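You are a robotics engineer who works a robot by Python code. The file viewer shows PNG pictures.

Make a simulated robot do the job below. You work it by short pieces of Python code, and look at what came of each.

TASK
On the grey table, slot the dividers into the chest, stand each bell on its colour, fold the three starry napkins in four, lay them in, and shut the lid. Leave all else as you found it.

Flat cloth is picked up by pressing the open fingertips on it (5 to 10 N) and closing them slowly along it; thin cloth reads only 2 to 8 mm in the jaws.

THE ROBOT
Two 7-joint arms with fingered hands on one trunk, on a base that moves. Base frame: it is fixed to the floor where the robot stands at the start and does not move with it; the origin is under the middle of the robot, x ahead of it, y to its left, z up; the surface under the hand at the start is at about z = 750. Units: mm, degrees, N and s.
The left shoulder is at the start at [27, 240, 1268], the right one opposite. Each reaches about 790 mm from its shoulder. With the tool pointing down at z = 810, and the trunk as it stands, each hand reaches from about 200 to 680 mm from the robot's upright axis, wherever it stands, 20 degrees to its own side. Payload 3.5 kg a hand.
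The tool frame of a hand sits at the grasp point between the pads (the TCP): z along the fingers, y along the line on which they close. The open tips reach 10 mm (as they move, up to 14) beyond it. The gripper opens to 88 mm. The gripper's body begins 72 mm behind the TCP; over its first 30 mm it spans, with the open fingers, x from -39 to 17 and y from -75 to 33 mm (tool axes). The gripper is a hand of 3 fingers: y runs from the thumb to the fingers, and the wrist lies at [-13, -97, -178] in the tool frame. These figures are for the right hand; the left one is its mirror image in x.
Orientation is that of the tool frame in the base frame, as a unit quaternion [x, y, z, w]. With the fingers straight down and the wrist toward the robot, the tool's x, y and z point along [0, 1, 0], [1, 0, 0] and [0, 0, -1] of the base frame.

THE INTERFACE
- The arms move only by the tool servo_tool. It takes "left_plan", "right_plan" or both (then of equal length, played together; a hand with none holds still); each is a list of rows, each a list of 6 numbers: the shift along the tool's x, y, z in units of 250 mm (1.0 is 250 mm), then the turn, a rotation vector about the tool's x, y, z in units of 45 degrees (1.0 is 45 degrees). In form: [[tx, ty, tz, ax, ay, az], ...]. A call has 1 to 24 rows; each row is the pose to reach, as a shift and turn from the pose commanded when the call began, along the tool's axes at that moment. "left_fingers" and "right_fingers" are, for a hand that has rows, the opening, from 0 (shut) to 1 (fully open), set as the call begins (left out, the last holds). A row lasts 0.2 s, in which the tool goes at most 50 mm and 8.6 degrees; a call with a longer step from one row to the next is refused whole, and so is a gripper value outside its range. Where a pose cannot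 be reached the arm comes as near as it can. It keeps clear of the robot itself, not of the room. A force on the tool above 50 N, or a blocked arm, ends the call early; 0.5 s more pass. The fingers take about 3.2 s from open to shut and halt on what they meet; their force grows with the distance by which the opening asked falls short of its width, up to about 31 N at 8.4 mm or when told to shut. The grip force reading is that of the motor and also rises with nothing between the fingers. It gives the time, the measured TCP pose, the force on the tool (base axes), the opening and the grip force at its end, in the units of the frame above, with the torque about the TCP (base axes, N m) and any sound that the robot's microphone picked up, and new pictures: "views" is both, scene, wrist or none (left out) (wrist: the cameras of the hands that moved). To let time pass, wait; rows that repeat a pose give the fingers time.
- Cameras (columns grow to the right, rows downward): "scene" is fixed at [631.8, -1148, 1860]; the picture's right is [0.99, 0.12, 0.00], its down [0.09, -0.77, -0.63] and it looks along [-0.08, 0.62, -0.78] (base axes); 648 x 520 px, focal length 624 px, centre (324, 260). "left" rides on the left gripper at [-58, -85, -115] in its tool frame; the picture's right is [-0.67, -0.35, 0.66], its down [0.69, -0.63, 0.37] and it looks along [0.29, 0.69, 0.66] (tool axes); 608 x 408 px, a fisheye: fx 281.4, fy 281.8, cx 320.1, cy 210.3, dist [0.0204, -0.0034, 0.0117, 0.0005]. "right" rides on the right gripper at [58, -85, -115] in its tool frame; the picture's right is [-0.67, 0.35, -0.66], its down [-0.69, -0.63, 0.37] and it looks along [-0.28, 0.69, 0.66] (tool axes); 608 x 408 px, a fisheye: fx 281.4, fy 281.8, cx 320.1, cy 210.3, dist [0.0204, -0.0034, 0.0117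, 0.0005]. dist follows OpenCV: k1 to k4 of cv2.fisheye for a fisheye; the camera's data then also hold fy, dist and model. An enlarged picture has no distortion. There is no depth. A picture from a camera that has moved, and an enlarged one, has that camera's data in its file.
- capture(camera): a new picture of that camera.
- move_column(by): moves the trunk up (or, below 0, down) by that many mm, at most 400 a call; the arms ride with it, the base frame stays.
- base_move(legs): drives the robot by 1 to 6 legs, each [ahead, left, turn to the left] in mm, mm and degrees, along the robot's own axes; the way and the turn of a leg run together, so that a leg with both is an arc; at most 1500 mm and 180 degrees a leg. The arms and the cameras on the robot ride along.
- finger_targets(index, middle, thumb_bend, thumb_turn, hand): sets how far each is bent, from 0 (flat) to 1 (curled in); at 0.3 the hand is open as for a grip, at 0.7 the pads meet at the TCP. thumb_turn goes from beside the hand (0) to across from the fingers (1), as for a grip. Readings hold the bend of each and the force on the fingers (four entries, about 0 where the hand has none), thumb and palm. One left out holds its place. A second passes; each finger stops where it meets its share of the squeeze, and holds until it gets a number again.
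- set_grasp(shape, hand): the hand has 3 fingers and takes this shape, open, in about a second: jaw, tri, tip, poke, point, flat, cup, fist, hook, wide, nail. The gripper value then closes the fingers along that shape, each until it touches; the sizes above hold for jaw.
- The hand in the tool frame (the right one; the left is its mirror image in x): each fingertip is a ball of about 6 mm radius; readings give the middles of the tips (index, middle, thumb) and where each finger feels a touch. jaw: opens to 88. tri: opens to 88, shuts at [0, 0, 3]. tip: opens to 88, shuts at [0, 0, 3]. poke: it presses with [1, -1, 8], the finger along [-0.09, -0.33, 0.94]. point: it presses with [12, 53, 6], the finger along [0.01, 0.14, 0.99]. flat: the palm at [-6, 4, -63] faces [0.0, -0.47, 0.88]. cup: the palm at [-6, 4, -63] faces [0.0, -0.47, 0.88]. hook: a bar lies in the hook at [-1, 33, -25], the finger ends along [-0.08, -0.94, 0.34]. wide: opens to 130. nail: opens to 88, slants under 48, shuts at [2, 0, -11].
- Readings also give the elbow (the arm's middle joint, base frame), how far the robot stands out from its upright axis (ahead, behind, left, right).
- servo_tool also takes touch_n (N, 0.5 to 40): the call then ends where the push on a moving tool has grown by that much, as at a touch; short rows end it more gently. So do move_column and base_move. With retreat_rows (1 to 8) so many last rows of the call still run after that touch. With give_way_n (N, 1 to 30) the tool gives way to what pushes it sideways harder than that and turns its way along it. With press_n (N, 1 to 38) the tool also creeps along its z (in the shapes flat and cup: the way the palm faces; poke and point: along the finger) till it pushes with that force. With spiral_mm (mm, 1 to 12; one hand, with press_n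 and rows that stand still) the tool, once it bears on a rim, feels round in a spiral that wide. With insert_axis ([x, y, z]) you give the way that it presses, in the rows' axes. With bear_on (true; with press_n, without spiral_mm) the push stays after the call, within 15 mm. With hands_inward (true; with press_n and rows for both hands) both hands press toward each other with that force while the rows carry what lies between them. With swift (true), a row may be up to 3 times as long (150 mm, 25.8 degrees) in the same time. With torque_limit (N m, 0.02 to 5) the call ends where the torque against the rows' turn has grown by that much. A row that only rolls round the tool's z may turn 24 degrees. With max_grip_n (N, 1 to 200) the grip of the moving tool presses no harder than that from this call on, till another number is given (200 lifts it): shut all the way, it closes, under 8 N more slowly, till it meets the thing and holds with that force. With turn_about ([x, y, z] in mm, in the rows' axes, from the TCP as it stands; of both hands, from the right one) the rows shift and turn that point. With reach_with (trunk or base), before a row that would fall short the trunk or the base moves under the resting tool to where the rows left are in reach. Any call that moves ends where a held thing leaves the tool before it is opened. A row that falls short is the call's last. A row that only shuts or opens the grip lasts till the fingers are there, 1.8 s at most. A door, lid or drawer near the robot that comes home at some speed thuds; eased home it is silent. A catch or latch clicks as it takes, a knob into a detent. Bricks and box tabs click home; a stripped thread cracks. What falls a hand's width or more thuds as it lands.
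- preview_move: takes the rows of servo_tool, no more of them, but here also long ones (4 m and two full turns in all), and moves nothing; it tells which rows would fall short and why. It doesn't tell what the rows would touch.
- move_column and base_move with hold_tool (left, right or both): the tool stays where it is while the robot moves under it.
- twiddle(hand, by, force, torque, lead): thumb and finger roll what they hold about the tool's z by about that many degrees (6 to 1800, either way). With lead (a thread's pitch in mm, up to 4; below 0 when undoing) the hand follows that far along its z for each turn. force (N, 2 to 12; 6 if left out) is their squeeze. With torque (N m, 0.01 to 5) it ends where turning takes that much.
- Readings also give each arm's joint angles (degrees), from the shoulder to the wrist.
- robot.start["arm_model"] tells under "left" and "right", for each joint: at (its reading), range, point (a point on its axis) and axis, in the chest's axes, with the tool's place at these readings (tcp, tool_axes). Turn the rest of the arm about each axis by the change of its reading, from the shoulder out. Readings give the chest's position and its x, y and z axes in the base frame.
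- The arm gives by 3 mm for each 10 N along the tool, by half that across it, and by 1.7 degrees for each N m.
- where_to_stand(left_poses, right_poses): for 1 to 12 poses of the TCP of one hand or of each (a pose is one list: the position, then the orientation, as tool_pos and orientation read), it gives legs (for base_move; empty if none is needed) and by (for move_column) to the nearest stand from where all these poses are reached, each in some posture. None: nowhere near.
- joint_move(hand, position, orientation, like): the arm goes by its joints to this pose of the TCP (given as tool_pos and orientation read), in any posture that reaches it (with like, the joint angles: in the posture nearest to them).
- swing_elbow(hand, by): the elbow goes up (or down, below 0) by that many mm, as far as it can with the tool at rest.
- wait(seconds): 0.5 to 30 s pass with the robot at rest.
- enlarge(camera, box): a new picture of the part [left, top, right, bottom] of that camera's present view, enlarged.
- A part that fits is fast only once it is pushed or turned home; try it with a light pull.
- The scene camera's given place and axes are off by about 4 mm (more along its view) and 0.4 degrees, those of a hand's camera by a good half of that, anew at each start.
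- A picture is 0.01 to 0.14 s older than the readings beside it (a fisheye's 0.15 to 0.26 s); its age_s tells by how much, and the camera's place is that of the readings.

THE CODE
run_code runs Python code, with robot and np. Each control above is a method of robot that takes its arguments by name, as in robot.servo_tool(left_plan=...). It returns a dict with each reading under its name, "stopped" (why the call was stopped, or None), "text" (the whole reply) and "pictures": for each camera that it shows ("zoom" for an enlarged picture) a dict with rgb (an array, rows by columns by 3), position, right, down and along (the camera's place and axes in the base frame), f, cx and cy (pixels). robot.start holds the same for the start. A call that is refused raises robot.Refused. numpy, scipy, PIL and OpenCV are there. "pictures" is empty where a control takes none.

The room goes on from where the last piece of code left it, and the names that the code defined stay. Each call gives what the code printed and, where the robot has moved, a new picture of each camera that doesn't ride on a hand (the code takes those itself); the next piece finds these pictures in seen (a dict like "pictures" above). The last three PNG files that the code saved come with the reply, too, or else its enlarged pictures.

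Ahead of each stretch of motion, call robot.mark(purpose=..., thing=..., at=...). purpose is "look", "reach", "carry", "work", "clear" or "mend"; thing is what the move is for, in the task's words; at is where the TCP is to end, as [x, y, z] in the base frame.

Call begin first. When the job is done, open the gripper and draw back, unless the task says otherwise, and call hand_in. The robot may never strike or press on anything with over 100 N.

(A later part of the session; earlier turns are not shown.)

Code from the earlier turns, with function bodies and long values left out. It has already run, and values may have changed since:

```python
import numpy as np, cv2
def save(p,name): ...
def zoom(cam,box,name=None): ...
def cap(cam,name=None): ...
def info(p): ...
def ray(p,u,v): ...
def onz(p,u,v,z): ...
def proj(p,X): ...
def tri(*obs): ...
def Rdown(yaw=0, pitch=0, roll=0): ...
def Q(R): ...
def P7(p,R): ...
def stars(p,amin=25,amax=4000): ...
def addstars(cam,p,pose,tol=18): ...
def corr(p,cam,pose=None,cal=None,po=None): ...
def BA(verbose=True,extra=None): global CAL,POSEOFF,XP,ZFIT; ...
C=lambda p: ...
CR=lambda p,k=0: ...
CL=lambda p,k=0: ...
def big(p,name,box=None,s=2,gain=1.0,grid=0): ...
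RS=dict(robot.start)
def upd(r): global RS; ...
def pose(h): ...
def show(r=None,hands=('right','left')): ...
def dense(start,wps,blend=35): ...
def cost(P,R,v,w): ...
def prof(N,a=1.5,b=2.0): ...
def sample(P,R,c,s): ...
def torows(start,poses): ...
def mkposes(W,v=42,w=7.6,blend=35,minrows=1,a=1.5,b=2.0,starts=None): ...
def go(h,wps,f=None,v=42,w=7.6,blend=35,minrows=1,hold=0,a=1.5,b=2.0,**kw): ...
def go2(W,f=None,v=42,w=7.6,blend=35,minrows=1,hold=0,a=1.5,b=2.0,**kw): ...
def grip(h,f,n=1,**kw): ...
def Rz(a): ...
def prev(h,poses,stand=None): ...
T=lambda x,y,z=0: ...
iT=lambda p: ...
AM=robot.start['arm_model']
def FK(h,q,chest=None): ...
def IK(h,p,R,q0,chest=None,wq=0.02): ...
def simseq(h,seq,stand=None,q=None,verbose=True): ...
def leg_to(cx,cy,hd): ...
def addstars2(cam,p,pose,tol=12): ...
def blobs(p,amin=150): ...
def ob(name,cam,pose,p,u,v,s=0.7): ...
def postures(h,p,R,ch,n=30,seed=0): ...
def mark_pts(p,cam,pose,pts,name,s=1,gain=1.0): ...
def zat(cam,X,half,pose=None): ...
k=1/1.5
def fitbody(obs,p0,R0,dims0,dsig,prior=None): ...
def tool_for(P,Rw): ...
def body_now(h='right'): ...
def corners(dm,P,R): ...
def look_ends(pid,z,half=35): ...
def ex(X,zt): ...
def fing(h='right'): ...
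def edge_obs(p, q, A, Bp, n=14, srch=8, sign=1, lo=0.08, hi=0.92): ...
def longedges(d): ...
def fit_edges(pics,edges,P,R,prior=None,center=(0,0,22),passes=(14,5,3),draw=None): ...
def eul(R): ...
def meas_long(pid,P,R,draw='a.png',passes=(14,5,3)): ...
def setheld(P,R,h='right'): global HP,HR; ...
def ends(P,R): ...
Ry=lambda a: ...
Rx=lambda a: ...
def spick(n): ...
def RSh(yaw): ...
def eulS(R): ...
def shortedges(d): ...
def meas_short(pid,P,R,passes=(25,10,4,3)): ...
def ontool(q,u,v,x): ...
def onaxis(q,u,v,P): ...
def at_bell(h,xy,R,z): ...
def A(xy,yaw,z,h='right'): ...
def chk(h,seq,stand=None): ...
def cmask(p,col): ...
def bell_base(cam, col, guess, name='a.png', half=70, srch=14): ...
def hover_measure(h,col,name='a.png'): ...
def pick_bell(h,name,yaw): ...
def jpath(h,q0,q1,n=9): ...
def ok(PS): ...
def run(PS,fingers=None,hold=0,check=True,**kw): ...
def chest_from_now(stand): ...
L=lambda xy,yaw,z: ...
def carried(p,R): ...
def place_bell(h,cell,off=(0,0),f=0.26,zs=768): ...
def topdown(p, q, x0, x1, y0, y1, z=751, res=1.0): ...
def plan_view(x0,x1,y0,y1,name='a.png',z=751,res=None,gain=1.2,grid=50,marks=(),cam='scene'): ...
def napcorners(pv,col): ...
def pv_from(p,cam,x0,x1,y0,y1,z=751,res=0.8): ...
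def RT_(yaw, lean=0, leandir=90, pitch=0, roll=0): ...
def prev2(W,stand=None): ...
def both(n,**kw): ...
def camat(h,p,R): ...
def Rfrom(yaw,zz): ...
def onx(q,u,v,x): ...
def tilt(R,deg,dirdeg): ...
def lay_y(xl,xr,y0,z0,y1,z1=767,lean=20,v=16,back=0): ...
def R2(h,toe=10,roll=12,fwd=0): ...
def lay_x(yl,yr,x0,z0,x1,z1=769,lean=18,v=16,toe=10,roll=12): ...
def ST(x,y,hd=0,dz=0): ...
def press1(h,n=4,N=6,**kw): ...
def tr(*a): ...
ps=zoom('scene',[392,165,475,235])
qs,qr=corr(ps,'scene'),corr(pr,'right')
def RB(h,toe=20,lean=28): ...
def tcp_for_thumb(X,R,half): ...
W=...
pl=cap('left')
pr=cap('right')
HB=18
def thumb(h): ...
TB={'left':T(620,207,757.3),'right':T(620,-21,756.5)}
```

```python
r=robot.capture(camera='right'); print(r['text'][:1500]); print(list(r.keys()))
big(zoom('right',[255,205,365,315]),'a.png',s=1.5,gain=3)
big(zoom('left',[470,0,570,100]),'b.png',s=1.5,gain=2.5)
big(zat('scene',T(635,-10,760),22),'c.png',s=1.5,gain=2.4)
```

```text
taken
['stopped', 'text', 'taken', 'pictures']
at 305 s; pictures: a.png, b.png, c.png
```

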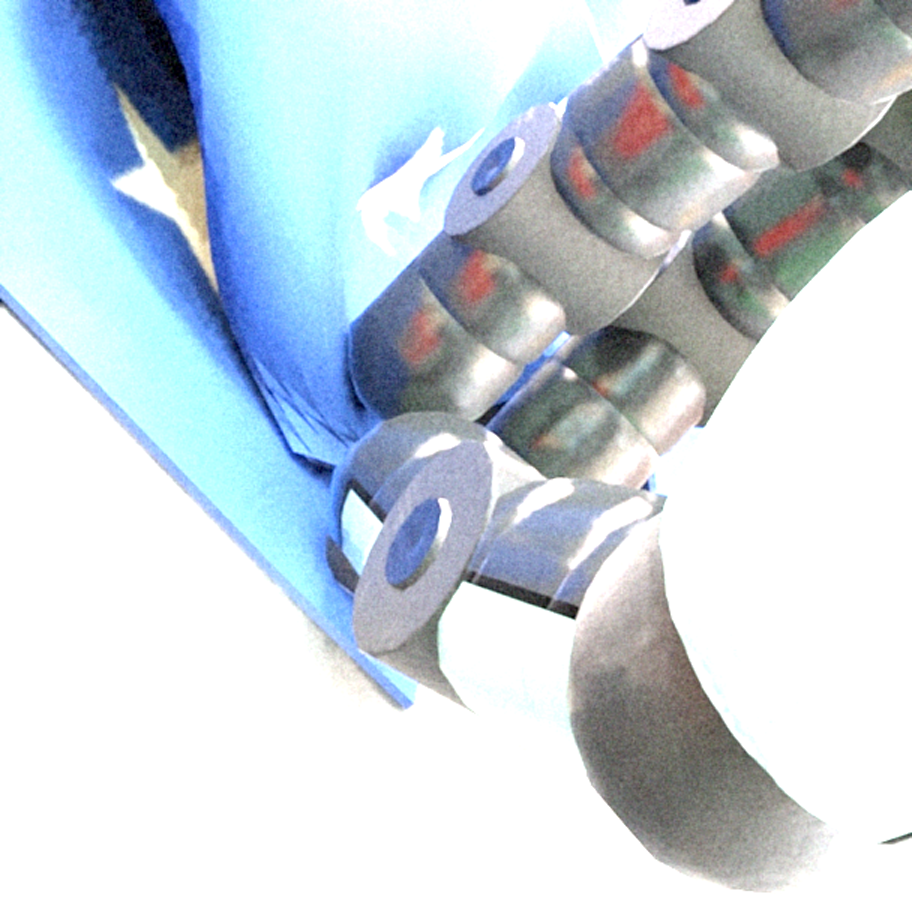

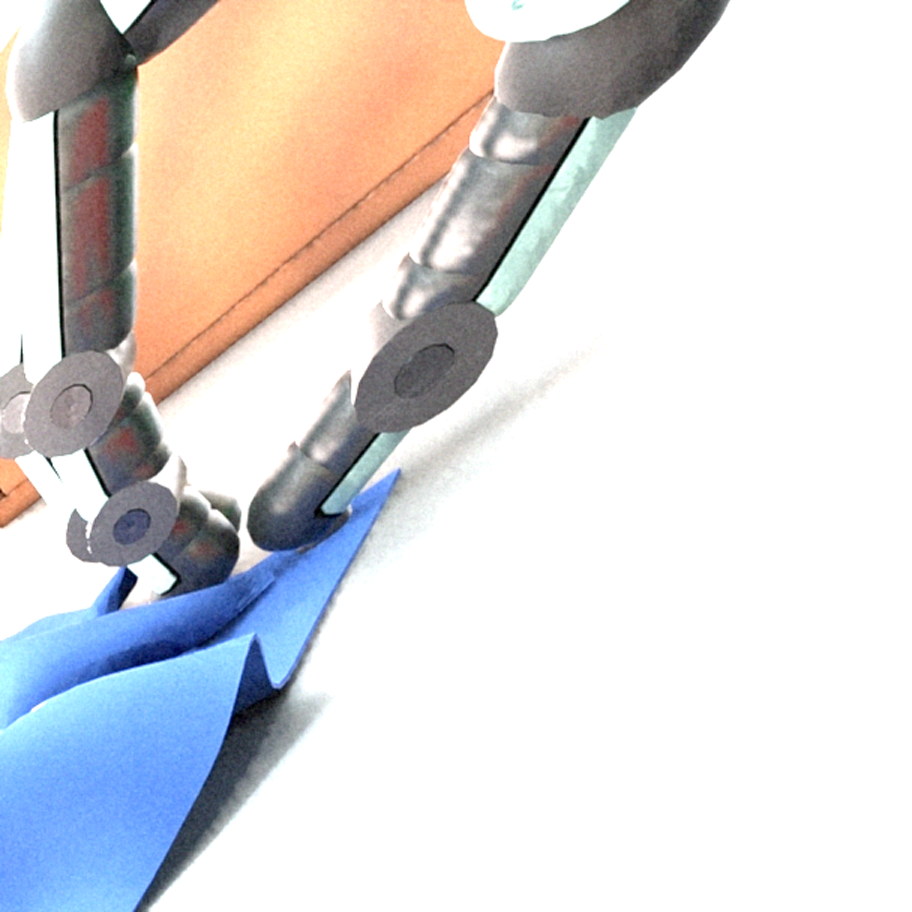

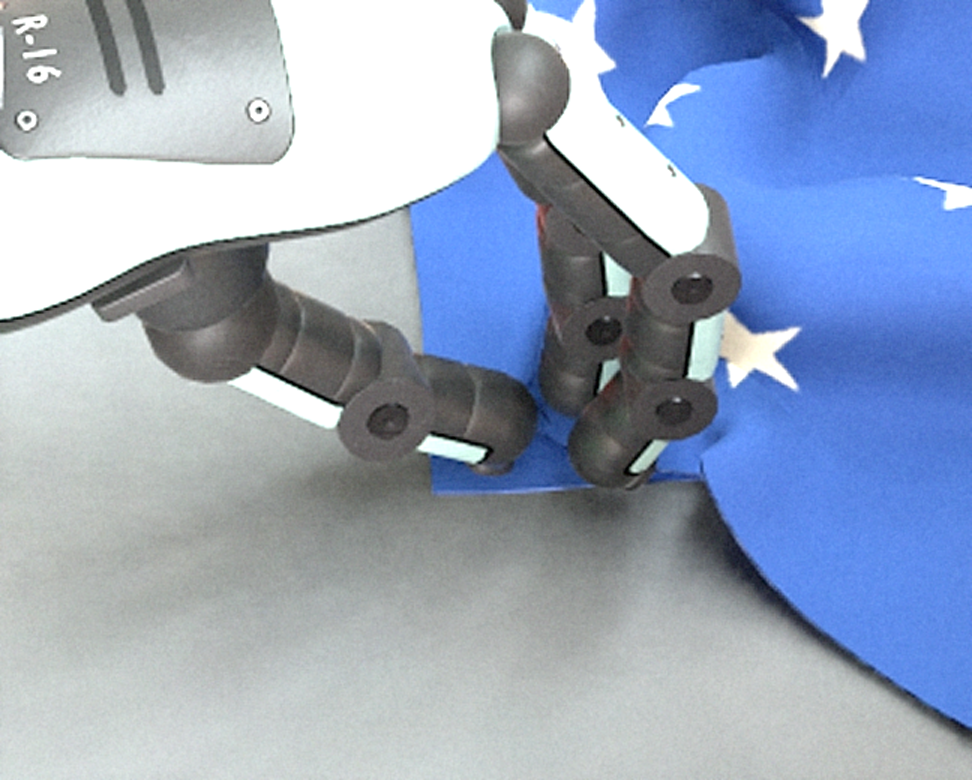

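```python
print(RS['text'][-1500:] if 'text' in RS else '')
fing('left'); fing('right')
```

```text
time: 302.3
left_tool_pos: [657.0, 131.4, 765.2]
left_orientation: [0.821, 0.515, 0.128, 0.21]
left_ft_force: [4.2, -7.0, 23.1]
left_moment: [0.15, 0.09, 0.38]
left_grip_width: 28.4
left_grasp_force: 0.2
left_shape: jaw
left_bend: [0.6, 0.6, 0.47, 1.0]
left_finger forces: [0.0, 0.0, 0.0, 0.0, 7.0, 0.0]
left_fingertips: [[-4.5, 16.8, 2.8], [9.2, 17.2, 4.4], [0.3, -14.4, 0.7]]
left_touch: [-, -, [-4.2, -15.4, 9.0]]
left_joint angles: [38.4, 48.5, -50.5, 91.2, 3.6, -28.4, 73.2]
left_elbow: [313.0, 410.0, 955.0]
right_tool_pos: [635.5, -77.5, 765.3]
right_orientation: [0.596, 0.764, 0.196, 0.151]
right_ft_force: [7.8, 1.5, 21.6]
right_moment: [0.26, -0.02, -0.35]
right_grip_width: 27.8
right_grasp_force: 3.0
right_shape: jaw
right_bend: [0.6, 0.6, 0.5, 1.0]
right_finger forces: [0.0, 0.1, 0.0, 0.0, 14.0, 0.1]
right_fingertips: [[4.7, 16.9, 4.4], [-8.9, 17.6, 3.0], [0.0, -13.3, 1.0]]
right_touch: [-, -, [4.4, -14.8, 9.2]]
right_joint angles: [32.2, 10.2, -29.8, 84.2, 3.5, -42.7, 41.7]
right_elbow: [226.0, -275.0, 863.0]
left joints allow a turn about the tool's z of: [290.0, -130.0]
right joints allow a turn about the tool's z of: [20.0, -250.0]
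trunk travel left (down, up): [-212.0, 243.0]
robot x, y, heading: [45.0, 5.2, -5.5]
stands out: [630.0, 240.0, 500.0, 330.0]
chest position: [61.6, 2.7, 1134.4]
chest axes: [[0.9832, -0.0974, -0.1541], [0.0987, 0.9951, 0.0011], [0.1533, -0.0163, 0.9881]]
302.3 [[-4.5, 16.8, 2.8], [9.2, 17.2, 4.4], [0.3, -14.4, 0.7]] [0.0, 0.0, 0.0, 0.0, 7.0, 0.0] [None, None, [-4.2, -15.4, 9.0]] 0.2
302.3 [[4.7, 16.9, 4.4], [-8.9, 17.6, 3.0], [0.0, -13.3, 1.0]] [0.0, 0.1, 0.0, 0.0, 14.0, 0.1] [None, None, [4.4, -14.8, 9.2]] 3.0
at 305 s; pictures: none, as the robot has not moved
```

```python
robot.mark(purpose='work',thing='blue napkin',at=(pose('right')[0]+[0,0,2]).tolist())
upd(robot.finger_targets(hand='right',index=0.32,middle=0.32)); show(); fing('right')
big(cap('right'),'b.png',s=2,gain=1.8)
pv=plan_view(560,880,-90,230,'c.png',z=753,gain=2.2); 
```

```text
t 306.2 stopped: None base [44.9, 5.2, -5.5] chest [62.6, 3.2, 1134.3]
right [634.  -77.3 759.2] yaw 13.9 z [ 0.459  0.119 -0.88 ] F [1.4, -0.2, 5.8] M [0.39, -0.08, -0.02] w 27.6 gf 1.4 elbow [224.0, -274.0, 862.0] q [31.8, 10.0, -29.9, 83.8, 3.0, -42.2, 41.8]
left [656.6 132.6 765.2] yaw -25.7 z [ 0.425 -0.21  -0.881] F [0.6, -4.9, 22.7] M [0.22, 0.18, 0.44] w 24.0 gf 0.1 elbow [313.0, 412.0, 956.0] q [38.4, 48.8, -50.7, 91.6, 4.0, -28.8, 73.2]
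306.2 [[5.3, 36.9, 5.6], [-10.0, 36.1, 5.2], [0.8, -4.3, -1.3]] [0.0, 0.0, 0.0, 0.0, 2.3, 0.0] [None, None, [3.9, -5.3, 6.9]] 1.4
at 306 s; pictures: scene, b.png, c.png
```

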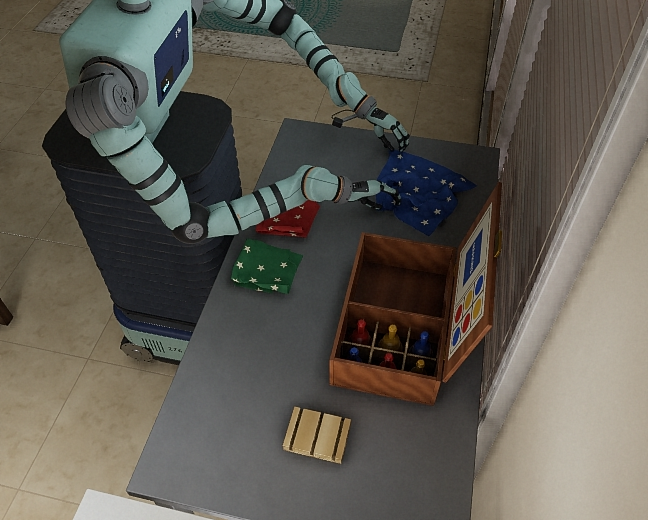

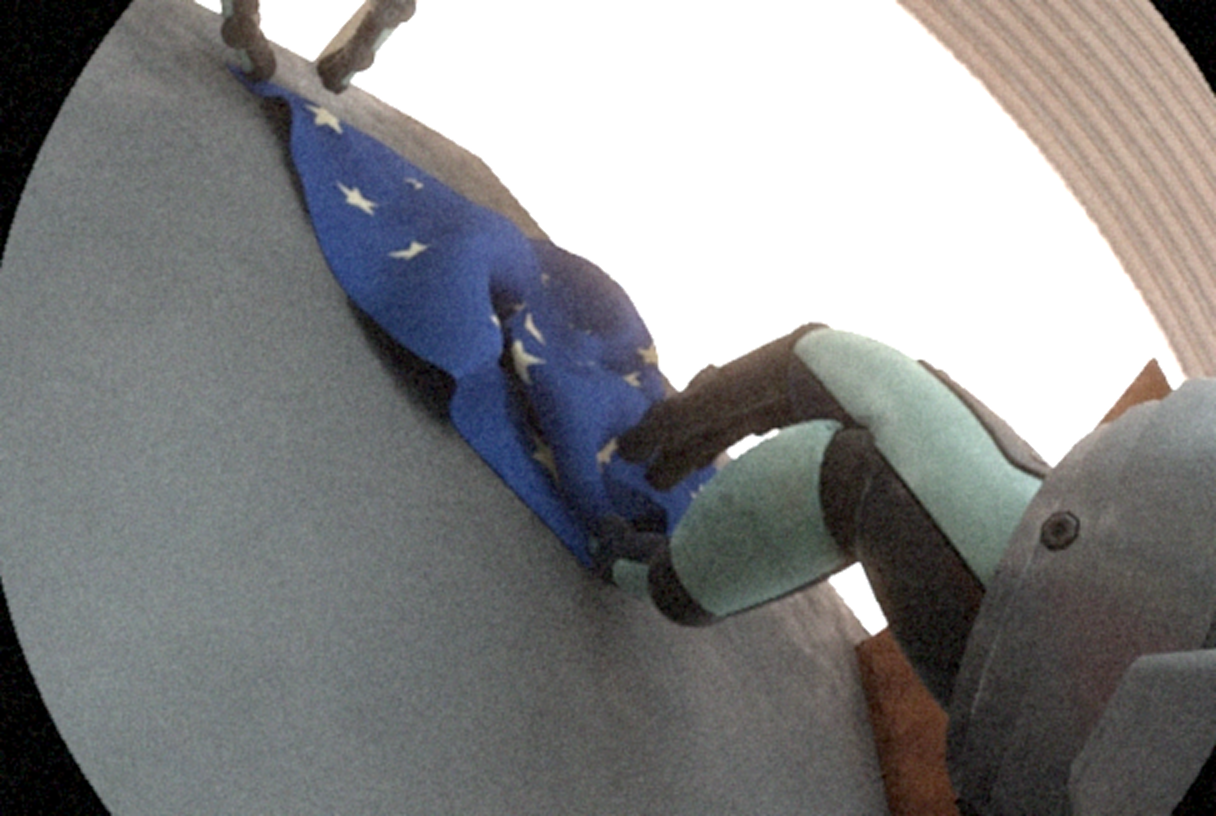

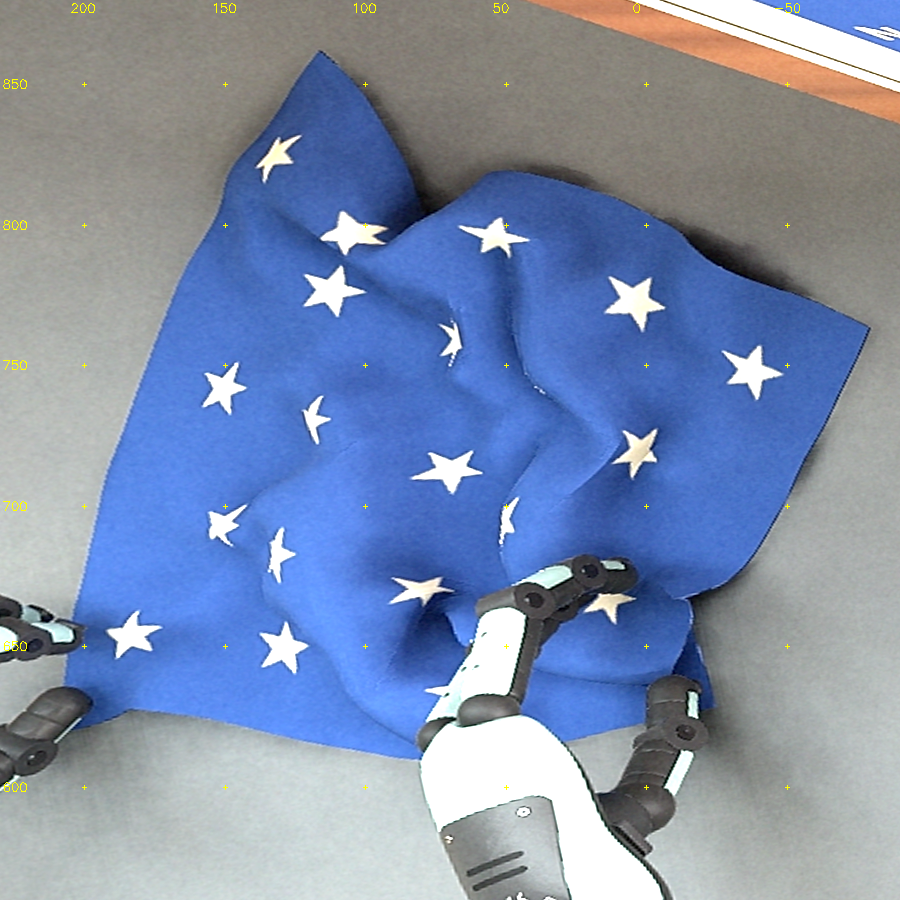

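```python
def dT(dx,dy,dz=0): return T(dx,dy,0)+np.array([0,0,dz])
print(dT(1,0),T(0,0,0))
PL,RLq=pose('left'); PR,RRq=pose('right')
robot.mark(purpose='work',thing='blue napkin',at=(PR+dT(-90,37)).tolist())
go2({'left':[(PL+dT(-2,1,6),RLq,1),(PL+dT(-90,52,6),RLq)],'right':[(PR+dT(-2,1,0),RRq,1),(PR+dT(-90,37,0),RRq)]},v=16,a=2); show(); fing('left'); fing('right')
pv=plan_view(480,820,-60,280,'c.png',z=753,gain=2.2); 
```

```text
[ 0.995 -0.1    0.   ] [0. 0. 0.]
t 308.6 stopped: None base [44.9, 5.2, -5.5] chest [64.2, 3.4, 1134.1]
right [549.3 -32.9 758.7] yaw 14.0 z [ 0.46   0.116 -0.88 ] F [2.8, -2.2, 6.6] M [0.54, -0.14, 0.07] w 35.6 gf 1.6 elbow [184.0, -288.0, 847.0] q [24.6, 13.1, -43.4, 99.2, -7.3, -55.2, 61.0]
left [573.3 193.5 767.4] yaw -25.6 z [ 0.424 -0.208 -0.881] F [2.8, -4.6, 15.3] M [0.3, 0.06, 0.46] w 23.6 gf 0.0 elbow [233.0, 473.0, 967.0] q [19.9, 59.7, -41.5, 109.3, -2.8, -28.8, 76.6]
308.6 [[-4.5, 16.8, 2.8], [9.2, 17.2, 4.4], [-0.8, -16.5, 2.4]] [0.0, 0.0, 0.0, 0.0, 4.5, 0.0] [None, None, [-4.0, -18.4, 10.1]] 0.0
308.6 [[4.8, 45.5, 4.0], [-8.4, 47.0, 3.4], [-1.4, -5.1, -1.4]] [0.0, 0.1, 0.0, 0.0, 3.1, 0.0] [None, None, [2.1, -5.5, 8.1]] 1.6
at 309 s; pictures: scene, c.png
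```

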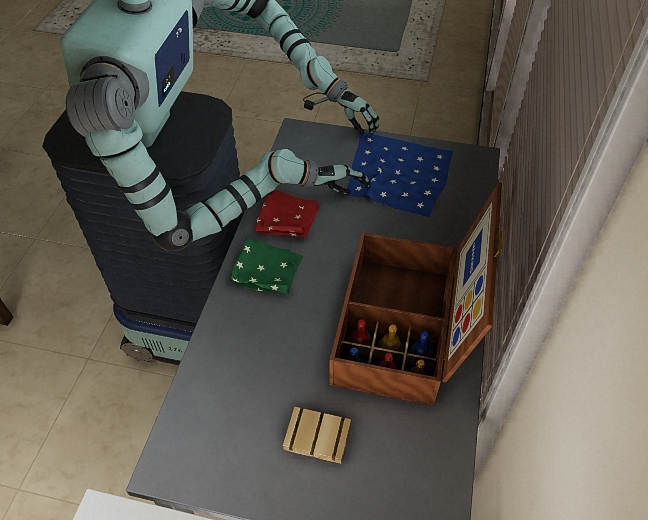

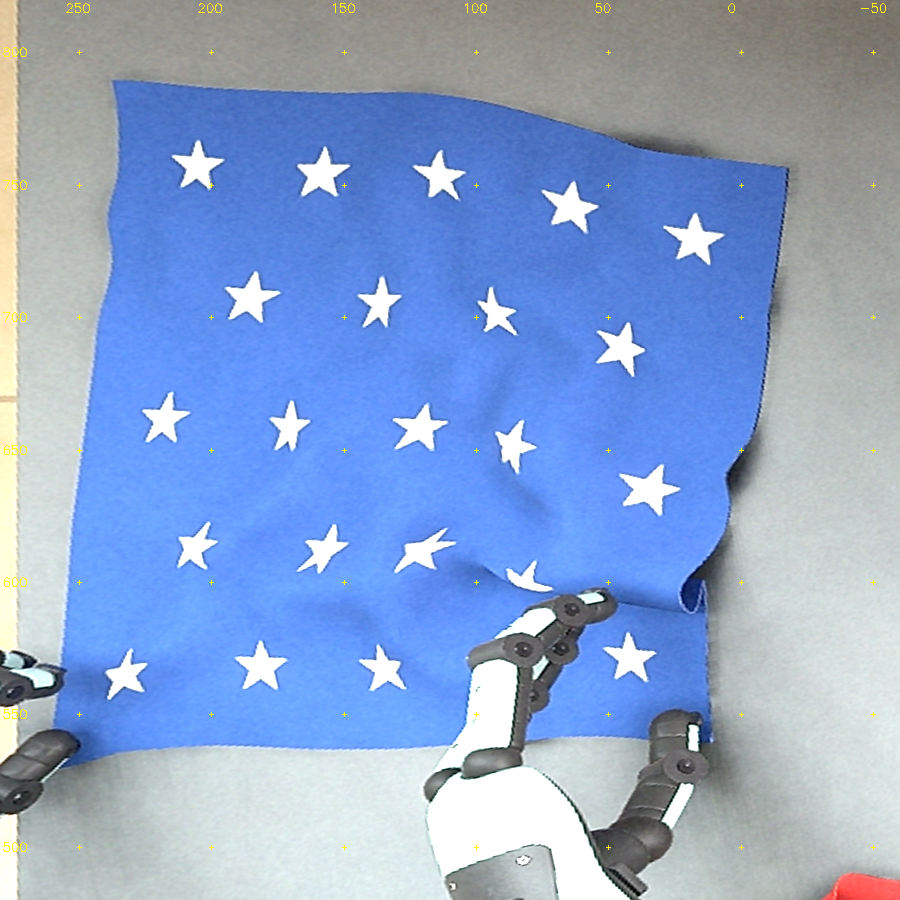

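```python
PL,RLq=pose('left'); PR,RRq=pose('right')
robot.mark(purpose='work',thing='blue napkin',at=(PR+dT(-172,3)).tolist())
go2({'left':[(PL+dT(-3,0,3.5),RLq,1),(PL+dT(-168,3,3.5),RLq)],'right':[(PR+dT(-3,0,0),RRq,1),(PR+dT(-174,2,0),RRq)]},v=24,a=2); show(); fing('left'); fing('right')
pv=plan_view(330,670,-40,300,'c.png',z=753,gain=2.0); 
```

```text
t 311.0 stopped: None base [44.9, 5.2, -5.5] chest [63.4, 4.2, 1134.7]
right [376.  -12.7 758.9] yaw 14.0 z [ 0.457  0.116 -0.882] F [1.7, -1.2, 5.9] M [0.31, -0.33, -0.06] w 36.2 gf 1.7 elbow [39.0, -291.0, 834.0] q [-0.7, 15.1, -56.5, 121.0, -27.6, -61.9, 65.4]
left [405.9 215.  768.4] yaw -25.7 z [ 0.423 -0.206 -0.882] F [0.5, -2.1, 11.1] M [0.12, -0.04, 0.32] w 22.4 gf 0.0 elbow [79.0, 500.0, 983.0] q [-17.2, 60.6, -27.3, 131.8, -25.3, -29.4, 81.9]
311.0 [[-4.5, 16.8, 2.8], [9.2, 17.2, 4.4], [-1.1, -17.3, 2.7]] [0.0, 0.0, 0.1, 0.1, 2.6, 0.0] [None, None, [-4.4, -20.1, 10.3]] 0.0
311.0 [[5.4, 46.4, 2.8], [-8.4, 47.0, 3.4], [-0.1, -5.3, -1.1]] [0.0, 0.1, 0.0, 0.0, 3.5, 0.0] [None, None, [2.5, -4.3, 7.2]] 1.7
at 311 s; pictures: scene, c.png
```

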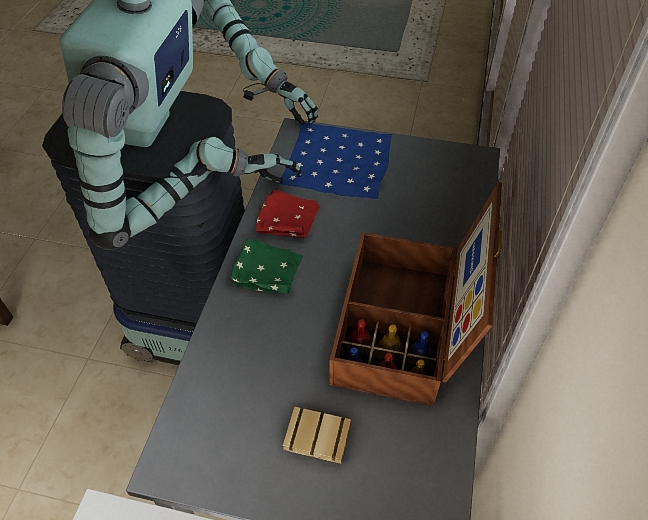

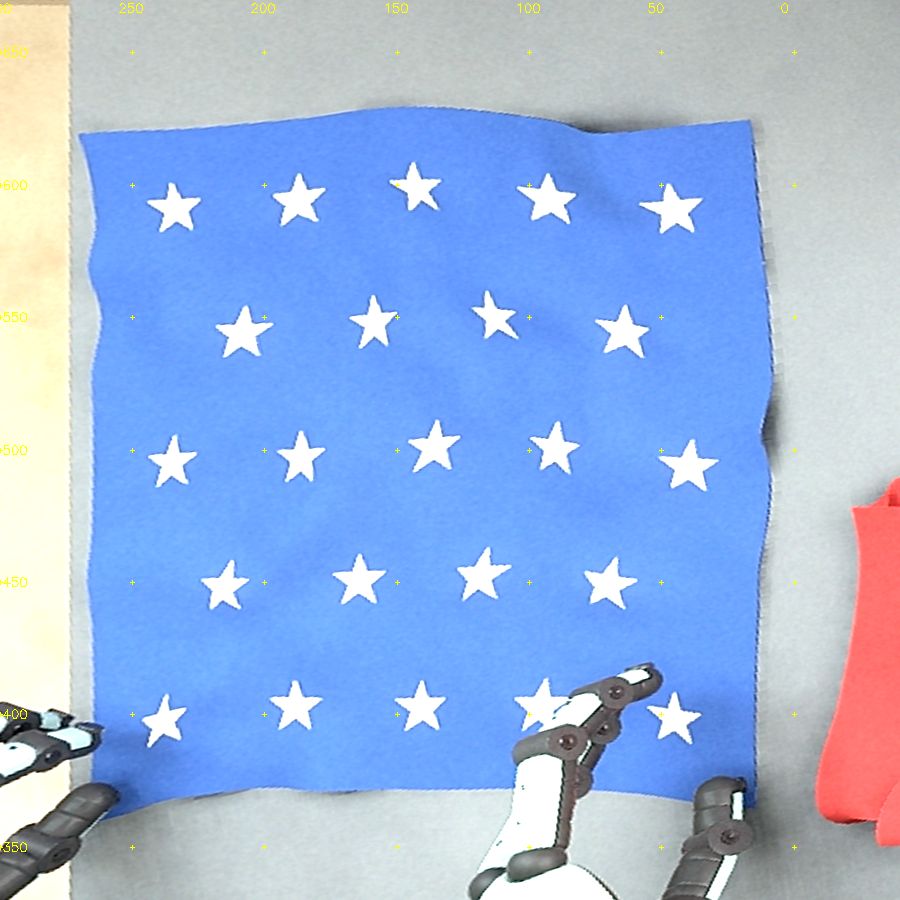

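```python
PL,RLq=pose('left'); PR,RRq=pose('right')
robot.mark(purpose='reach',thing='blue napkin',at=T(395,144.5,761).tolist())
W={'left':[(PL+dT(4,-2,32),RLq,15),(T(520,180,820),RT_(-60,10,130),40),(T(606,137,800),RT_(-90),20),(T(606,137,765),RT_(-90))],
   'right':[(PR+dT(4,2,36),RRq,15),(T(400,90,815),RT_(58,12,235),40),(T(395,144.5,798),RT_(90),20),(T(395,144.5,764),RT_(90))]}
go2(W,f={'left':0.5,'right':0.5},v=36)
both(5,press_n=6); show()
print([iT(pose(h)[0]).round(1) for h in ('left','right')])
pv=plan_view(330,670,-40,300,'c.png',z=753,gain=2.0); 
```

```text
t 315.8 stopped: None base [44.9, 5.2, -5.5] chest [66.5, 3.7, 1133.4]
right [407.5 104.8 760.3] yaw 84.2 z [-0.004  0.002 -1.   ] F [-1.3, -1.6, 5.8] M [0.54, -0.27, -0.17] w 43.6 gf 0.1 elbow [288.0, -250.9, 900.0] q [47.5, 9.3, -57.3, 94.1, 70.2, -79.0, 5.9]
left [616.7  75.  760. ] yaw -95.7 z [ 0.002 -0.004 -1.   ] F [-0.4, 0.4, 6.1] M [-0.08, -0.14, 0.05] w 43.8 gf 0.1 elbow [451.0, 248.0, 1145.0] q [99.8, 32.0, -140.1, 61.9, 8.5, 47.3, 52.7]
[array([606.1, 136.4, 760. ]), array([394.9, 145.1, 760.3])]
at 316 s; pictures: scene, c.png
```

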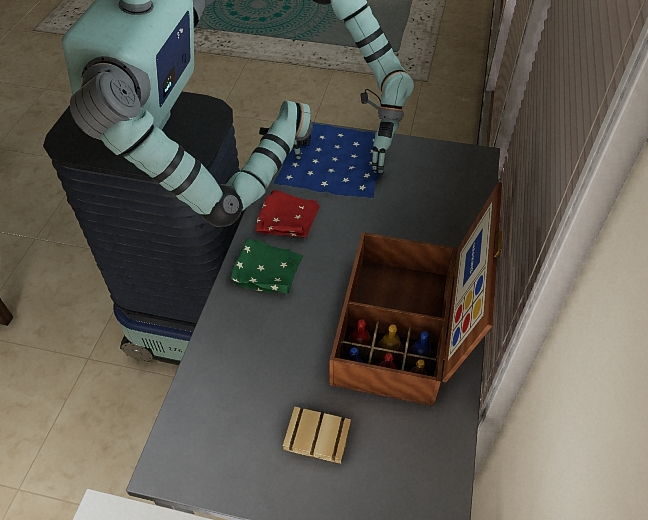

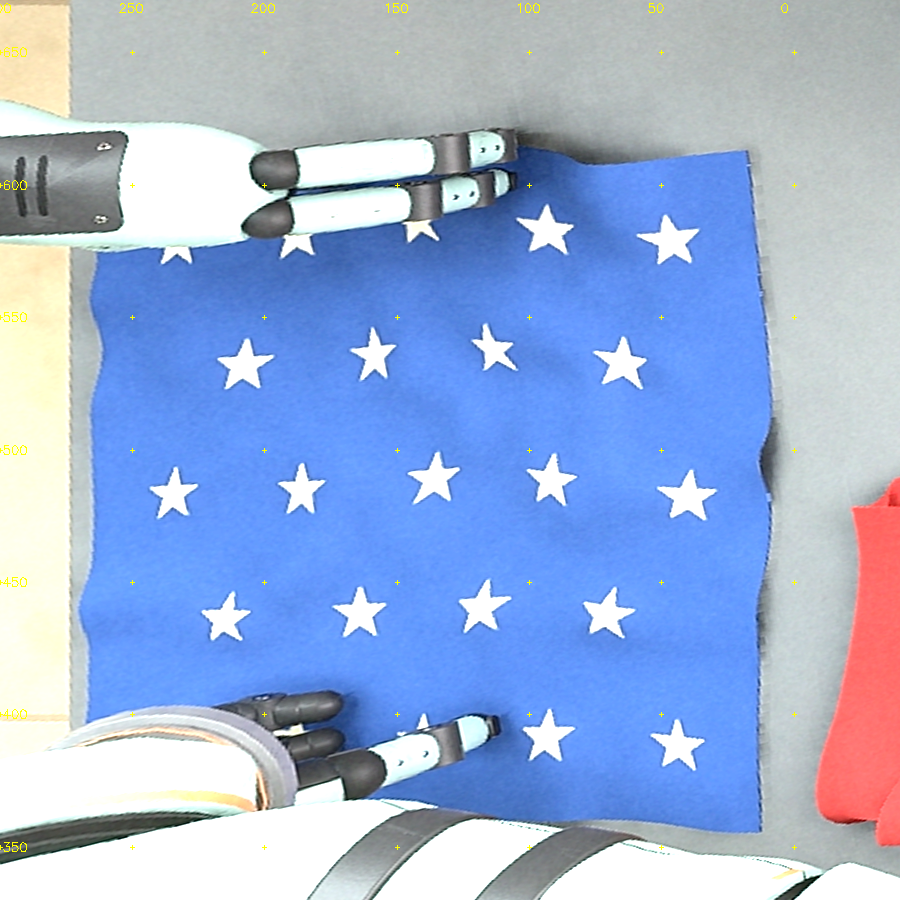

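```python
path=[(170,897,0),(158,880,4),(120,868,12),(80,850,17),(35,790,22),(24,776,22)]
Wp={h:[(T(x,y,z),RT_(yw,ln,-90)) for y,z,ln in path] for h,x,yw in (('left',591,-90),('right',380,90))}
for h,y in (('left',110),('right',30)): Wp[h]+=[(T(490,y,815),R2(h,11,13)),(T(490,y,762),R2(h,11,13)),(T(540,y+40,897),R2(h,11,13)),(T(385,y+40,777),R2(h,11,13,24))]
print(prev2(Wp))
simseq('left',Wp['left']); print(AM['left']['range'])
robot.mark(purpose='work',thing='blue napkin',at=T(395,144.5,761).tolist())
both(8,press_n=6,left_fingers=0,right_fingers=0,max_grip_n=14); show(); fing('left'); fing('right')
pv=plan_view(330,670,-40,300,'a.png',z=753,gain=2.0); 
big(cap('left'),'b.png',s=2,gain=1.4); big(cap('right'),'c.png',s=2,gain=1.4)
```

```text
every row is in reach
[605. 110. 897.] err 0.0/0.0 [ 120.   45. -145.   81.    3.   51.   58.] elbow [ 425.  289. 1261.]
[604.  98. 880.] err 0.0/0.0 [ 120.   41. -145.   80.    1.   47.   63.] elbow [ 431.  270. 1256.]
[600.  60. 868.] err 0.0/0.0 [ 121.   32. -145.   78.   -4.   43.   77.] elbow [ 434.  222. 1255.]
[596.  20. 850.] err 0.0/0.0 [ 121.   23. -145.   73.   -7.   42.   87.] elbow [ 433.  176. 1240.]
[592. -24. 790.] err 0.0/0.0 [ 113.   11. -145.   60.  -14.   43.   97.] elbow [ 432.  126. 1180.]
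[590. -35. 776.] err 0.0/0.0 [ 110.    8. -145.   56.  -15.   44.   97.] elbow [ 430.  118. 1163.]
[499.  60. 815.] err 0.0/0.0 [ 108.   48. -131.  124.   23.  -53.  156.] elbow [ 435.  313. 1209.]
[499.  60. 762.] err 0.0/0.0 [  99.   44. -130.  118.   18.  -55.  158.] elbow [ 443.  307. 1160.]
[552.  95. 897.] err 0.0/0.0 [ 126.   56. -140.  122.   25.  -32.  146.] elbow [ 397.  333. 1292.]
[398. 111. 777.] err 0.0/0.0 [  74.   51. -130.  137.    1. -110.  167.] elbow [ 401.  380. 1055.]
[[-66.0, 170.0], [-23.0, 147.0], [-147.0, 147.0], [2.0, 144.0], [-164.0, 164.0], [-164.0, 164.0], [-172.0, 172.0]]
t 319.7 stopped: None base [44.9, 5.2, -5.5] chest [66.4, 3.7, 1133.4]
right [407.5 103.9 760.5] yaw 84.2 z [-0.002 -0.004 -1.   ] F [-0.3, -1.2, 4.5] M [0.18, -0.22, -0.2] w 0.0 gf 14.2 elbow [289.0, -251.0, 901.0] q [47.7, 9.4, -57.4, 94.2, 70.3, -79.4, 6.2]
left [617.1  75.5 760.6] yaw -95.6 z [ 0. -0. -1.] F [-0.9, 1.0, 6.5] M [0.06, -0.2, 0.03] w 0.0 gf 14.2 elbow [451.0, 248.0, 1146.0] q [100.0, 31.9, -140.3, 62.0, 8.4, 47.2, 53.0]
319.7 [[-5.6, 2.6, 4.2], [6.5, 0.6, 3.6], [-0.3, -9.3, 2.7]] [0.0, 0.0, 0.1, 0.0, 0.1, 0.1] [None, None, [-4.4, -20.1, 10.3]] 14.2
319.7 [[5.0, 1.9, 3.0], [-7.4, 2.5, 3.6], [-1.5, -8.7, 2.0]] [0.1, 0.0, 0.1, 0.0, 0.1, 0.1] [None, None, [2.5, -4.3, 7.2]] 14.2
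at 320 s; pictures: scene, a.png, b.png, c.png
```

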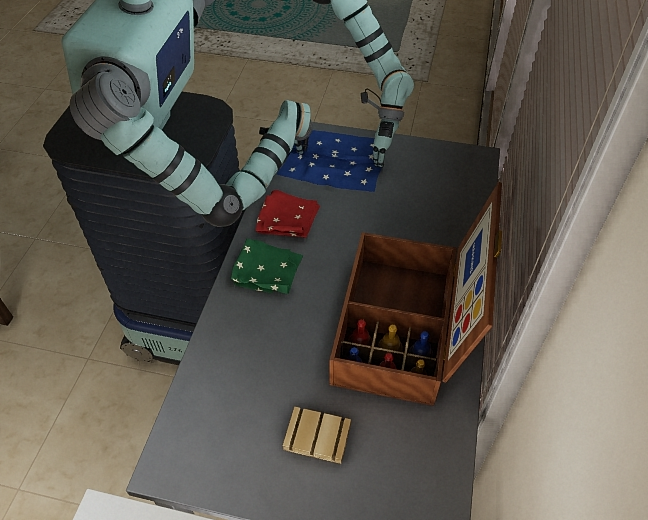

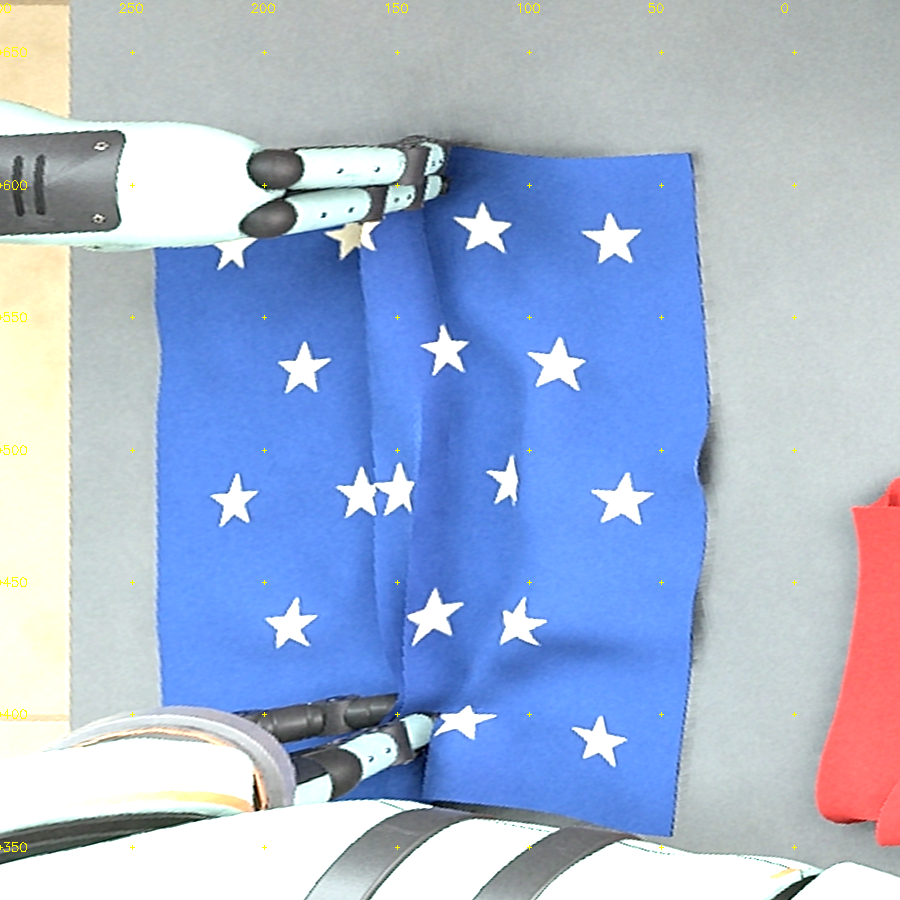

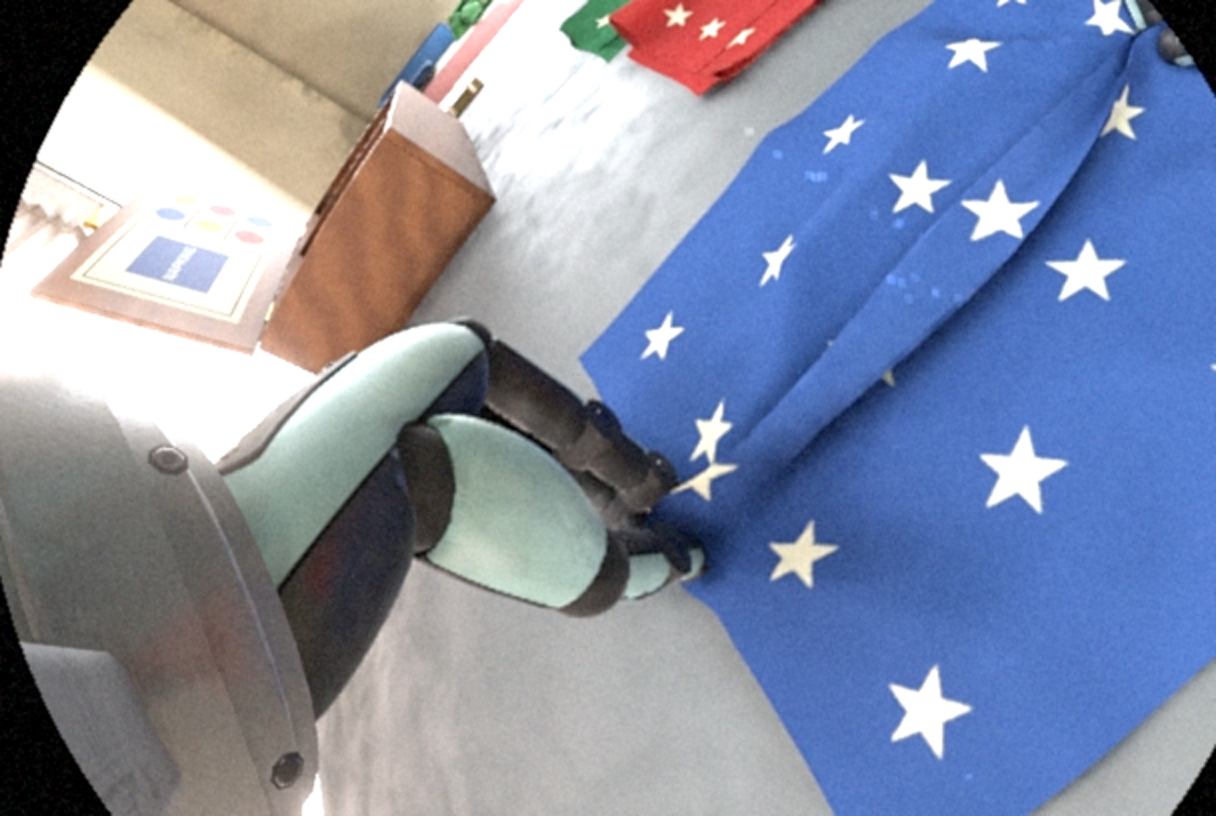

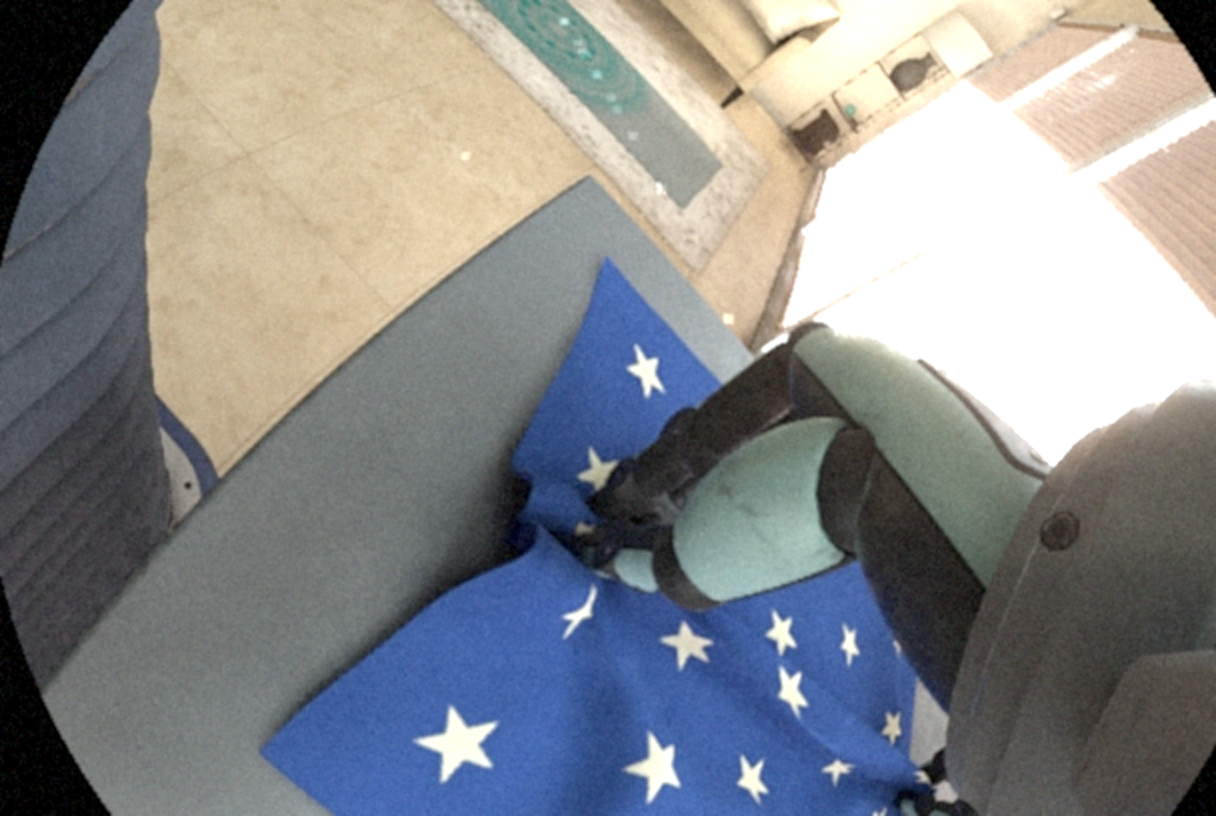

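```python
robot.mark(purpose='work',thing='blue napkin',at=T(385,172,897).tolist())
go2({'left':[(T(604,141,850),RT_(-90)),(T(595,172,897),RT_(-90))],'right':[(T(393,146,850),RT_(90)),(T(384.5,172,897),RT_(90))]},v=24,hold=2); show()
pl=cap('left'); pr=cap('right'); ps=zoom('scene',[265,65,415,195])
big(pl,'a.png',s=2,grid=50,gain=1.4); big(pr,'b.png',s=2,grid=50,gain=1.4); big(ps,'c.png',s=1.5,grid=50,gain=1.8)
```

```text
t 322.4 stopped: None base [44.9, 5.2, -5.5] chest [67.7, 4.4, 1133.9]
right [399.4 131.9 894.9] yaw 84.5 z [-0.004  0.002 -1.   ] F [-1.1, -1.2, -0.7] M [0.28, -0.26, -0.35] w 0.0 gf 13.7 elbow [355.0, -233.0, 977.0] q [66.1, 9.5, -55.6, 103.4, 84.4, -90.7, 28.1]
left [608.6 111.9 894.7] yaw -95.6 z [-0.    -0.002 -1.   ] F [0.3, -0.6, -0.1] M [0.03, -0.08, -0.11] w 0.0 gf 13.8 elbow [421.0, 326.0, 1237.0] q [112.7, 52.4, -129.4, 80.5, -18.9, 50.3, 72.6]
at 323 s; pictures: scene, a.png, b.png, c.png
```

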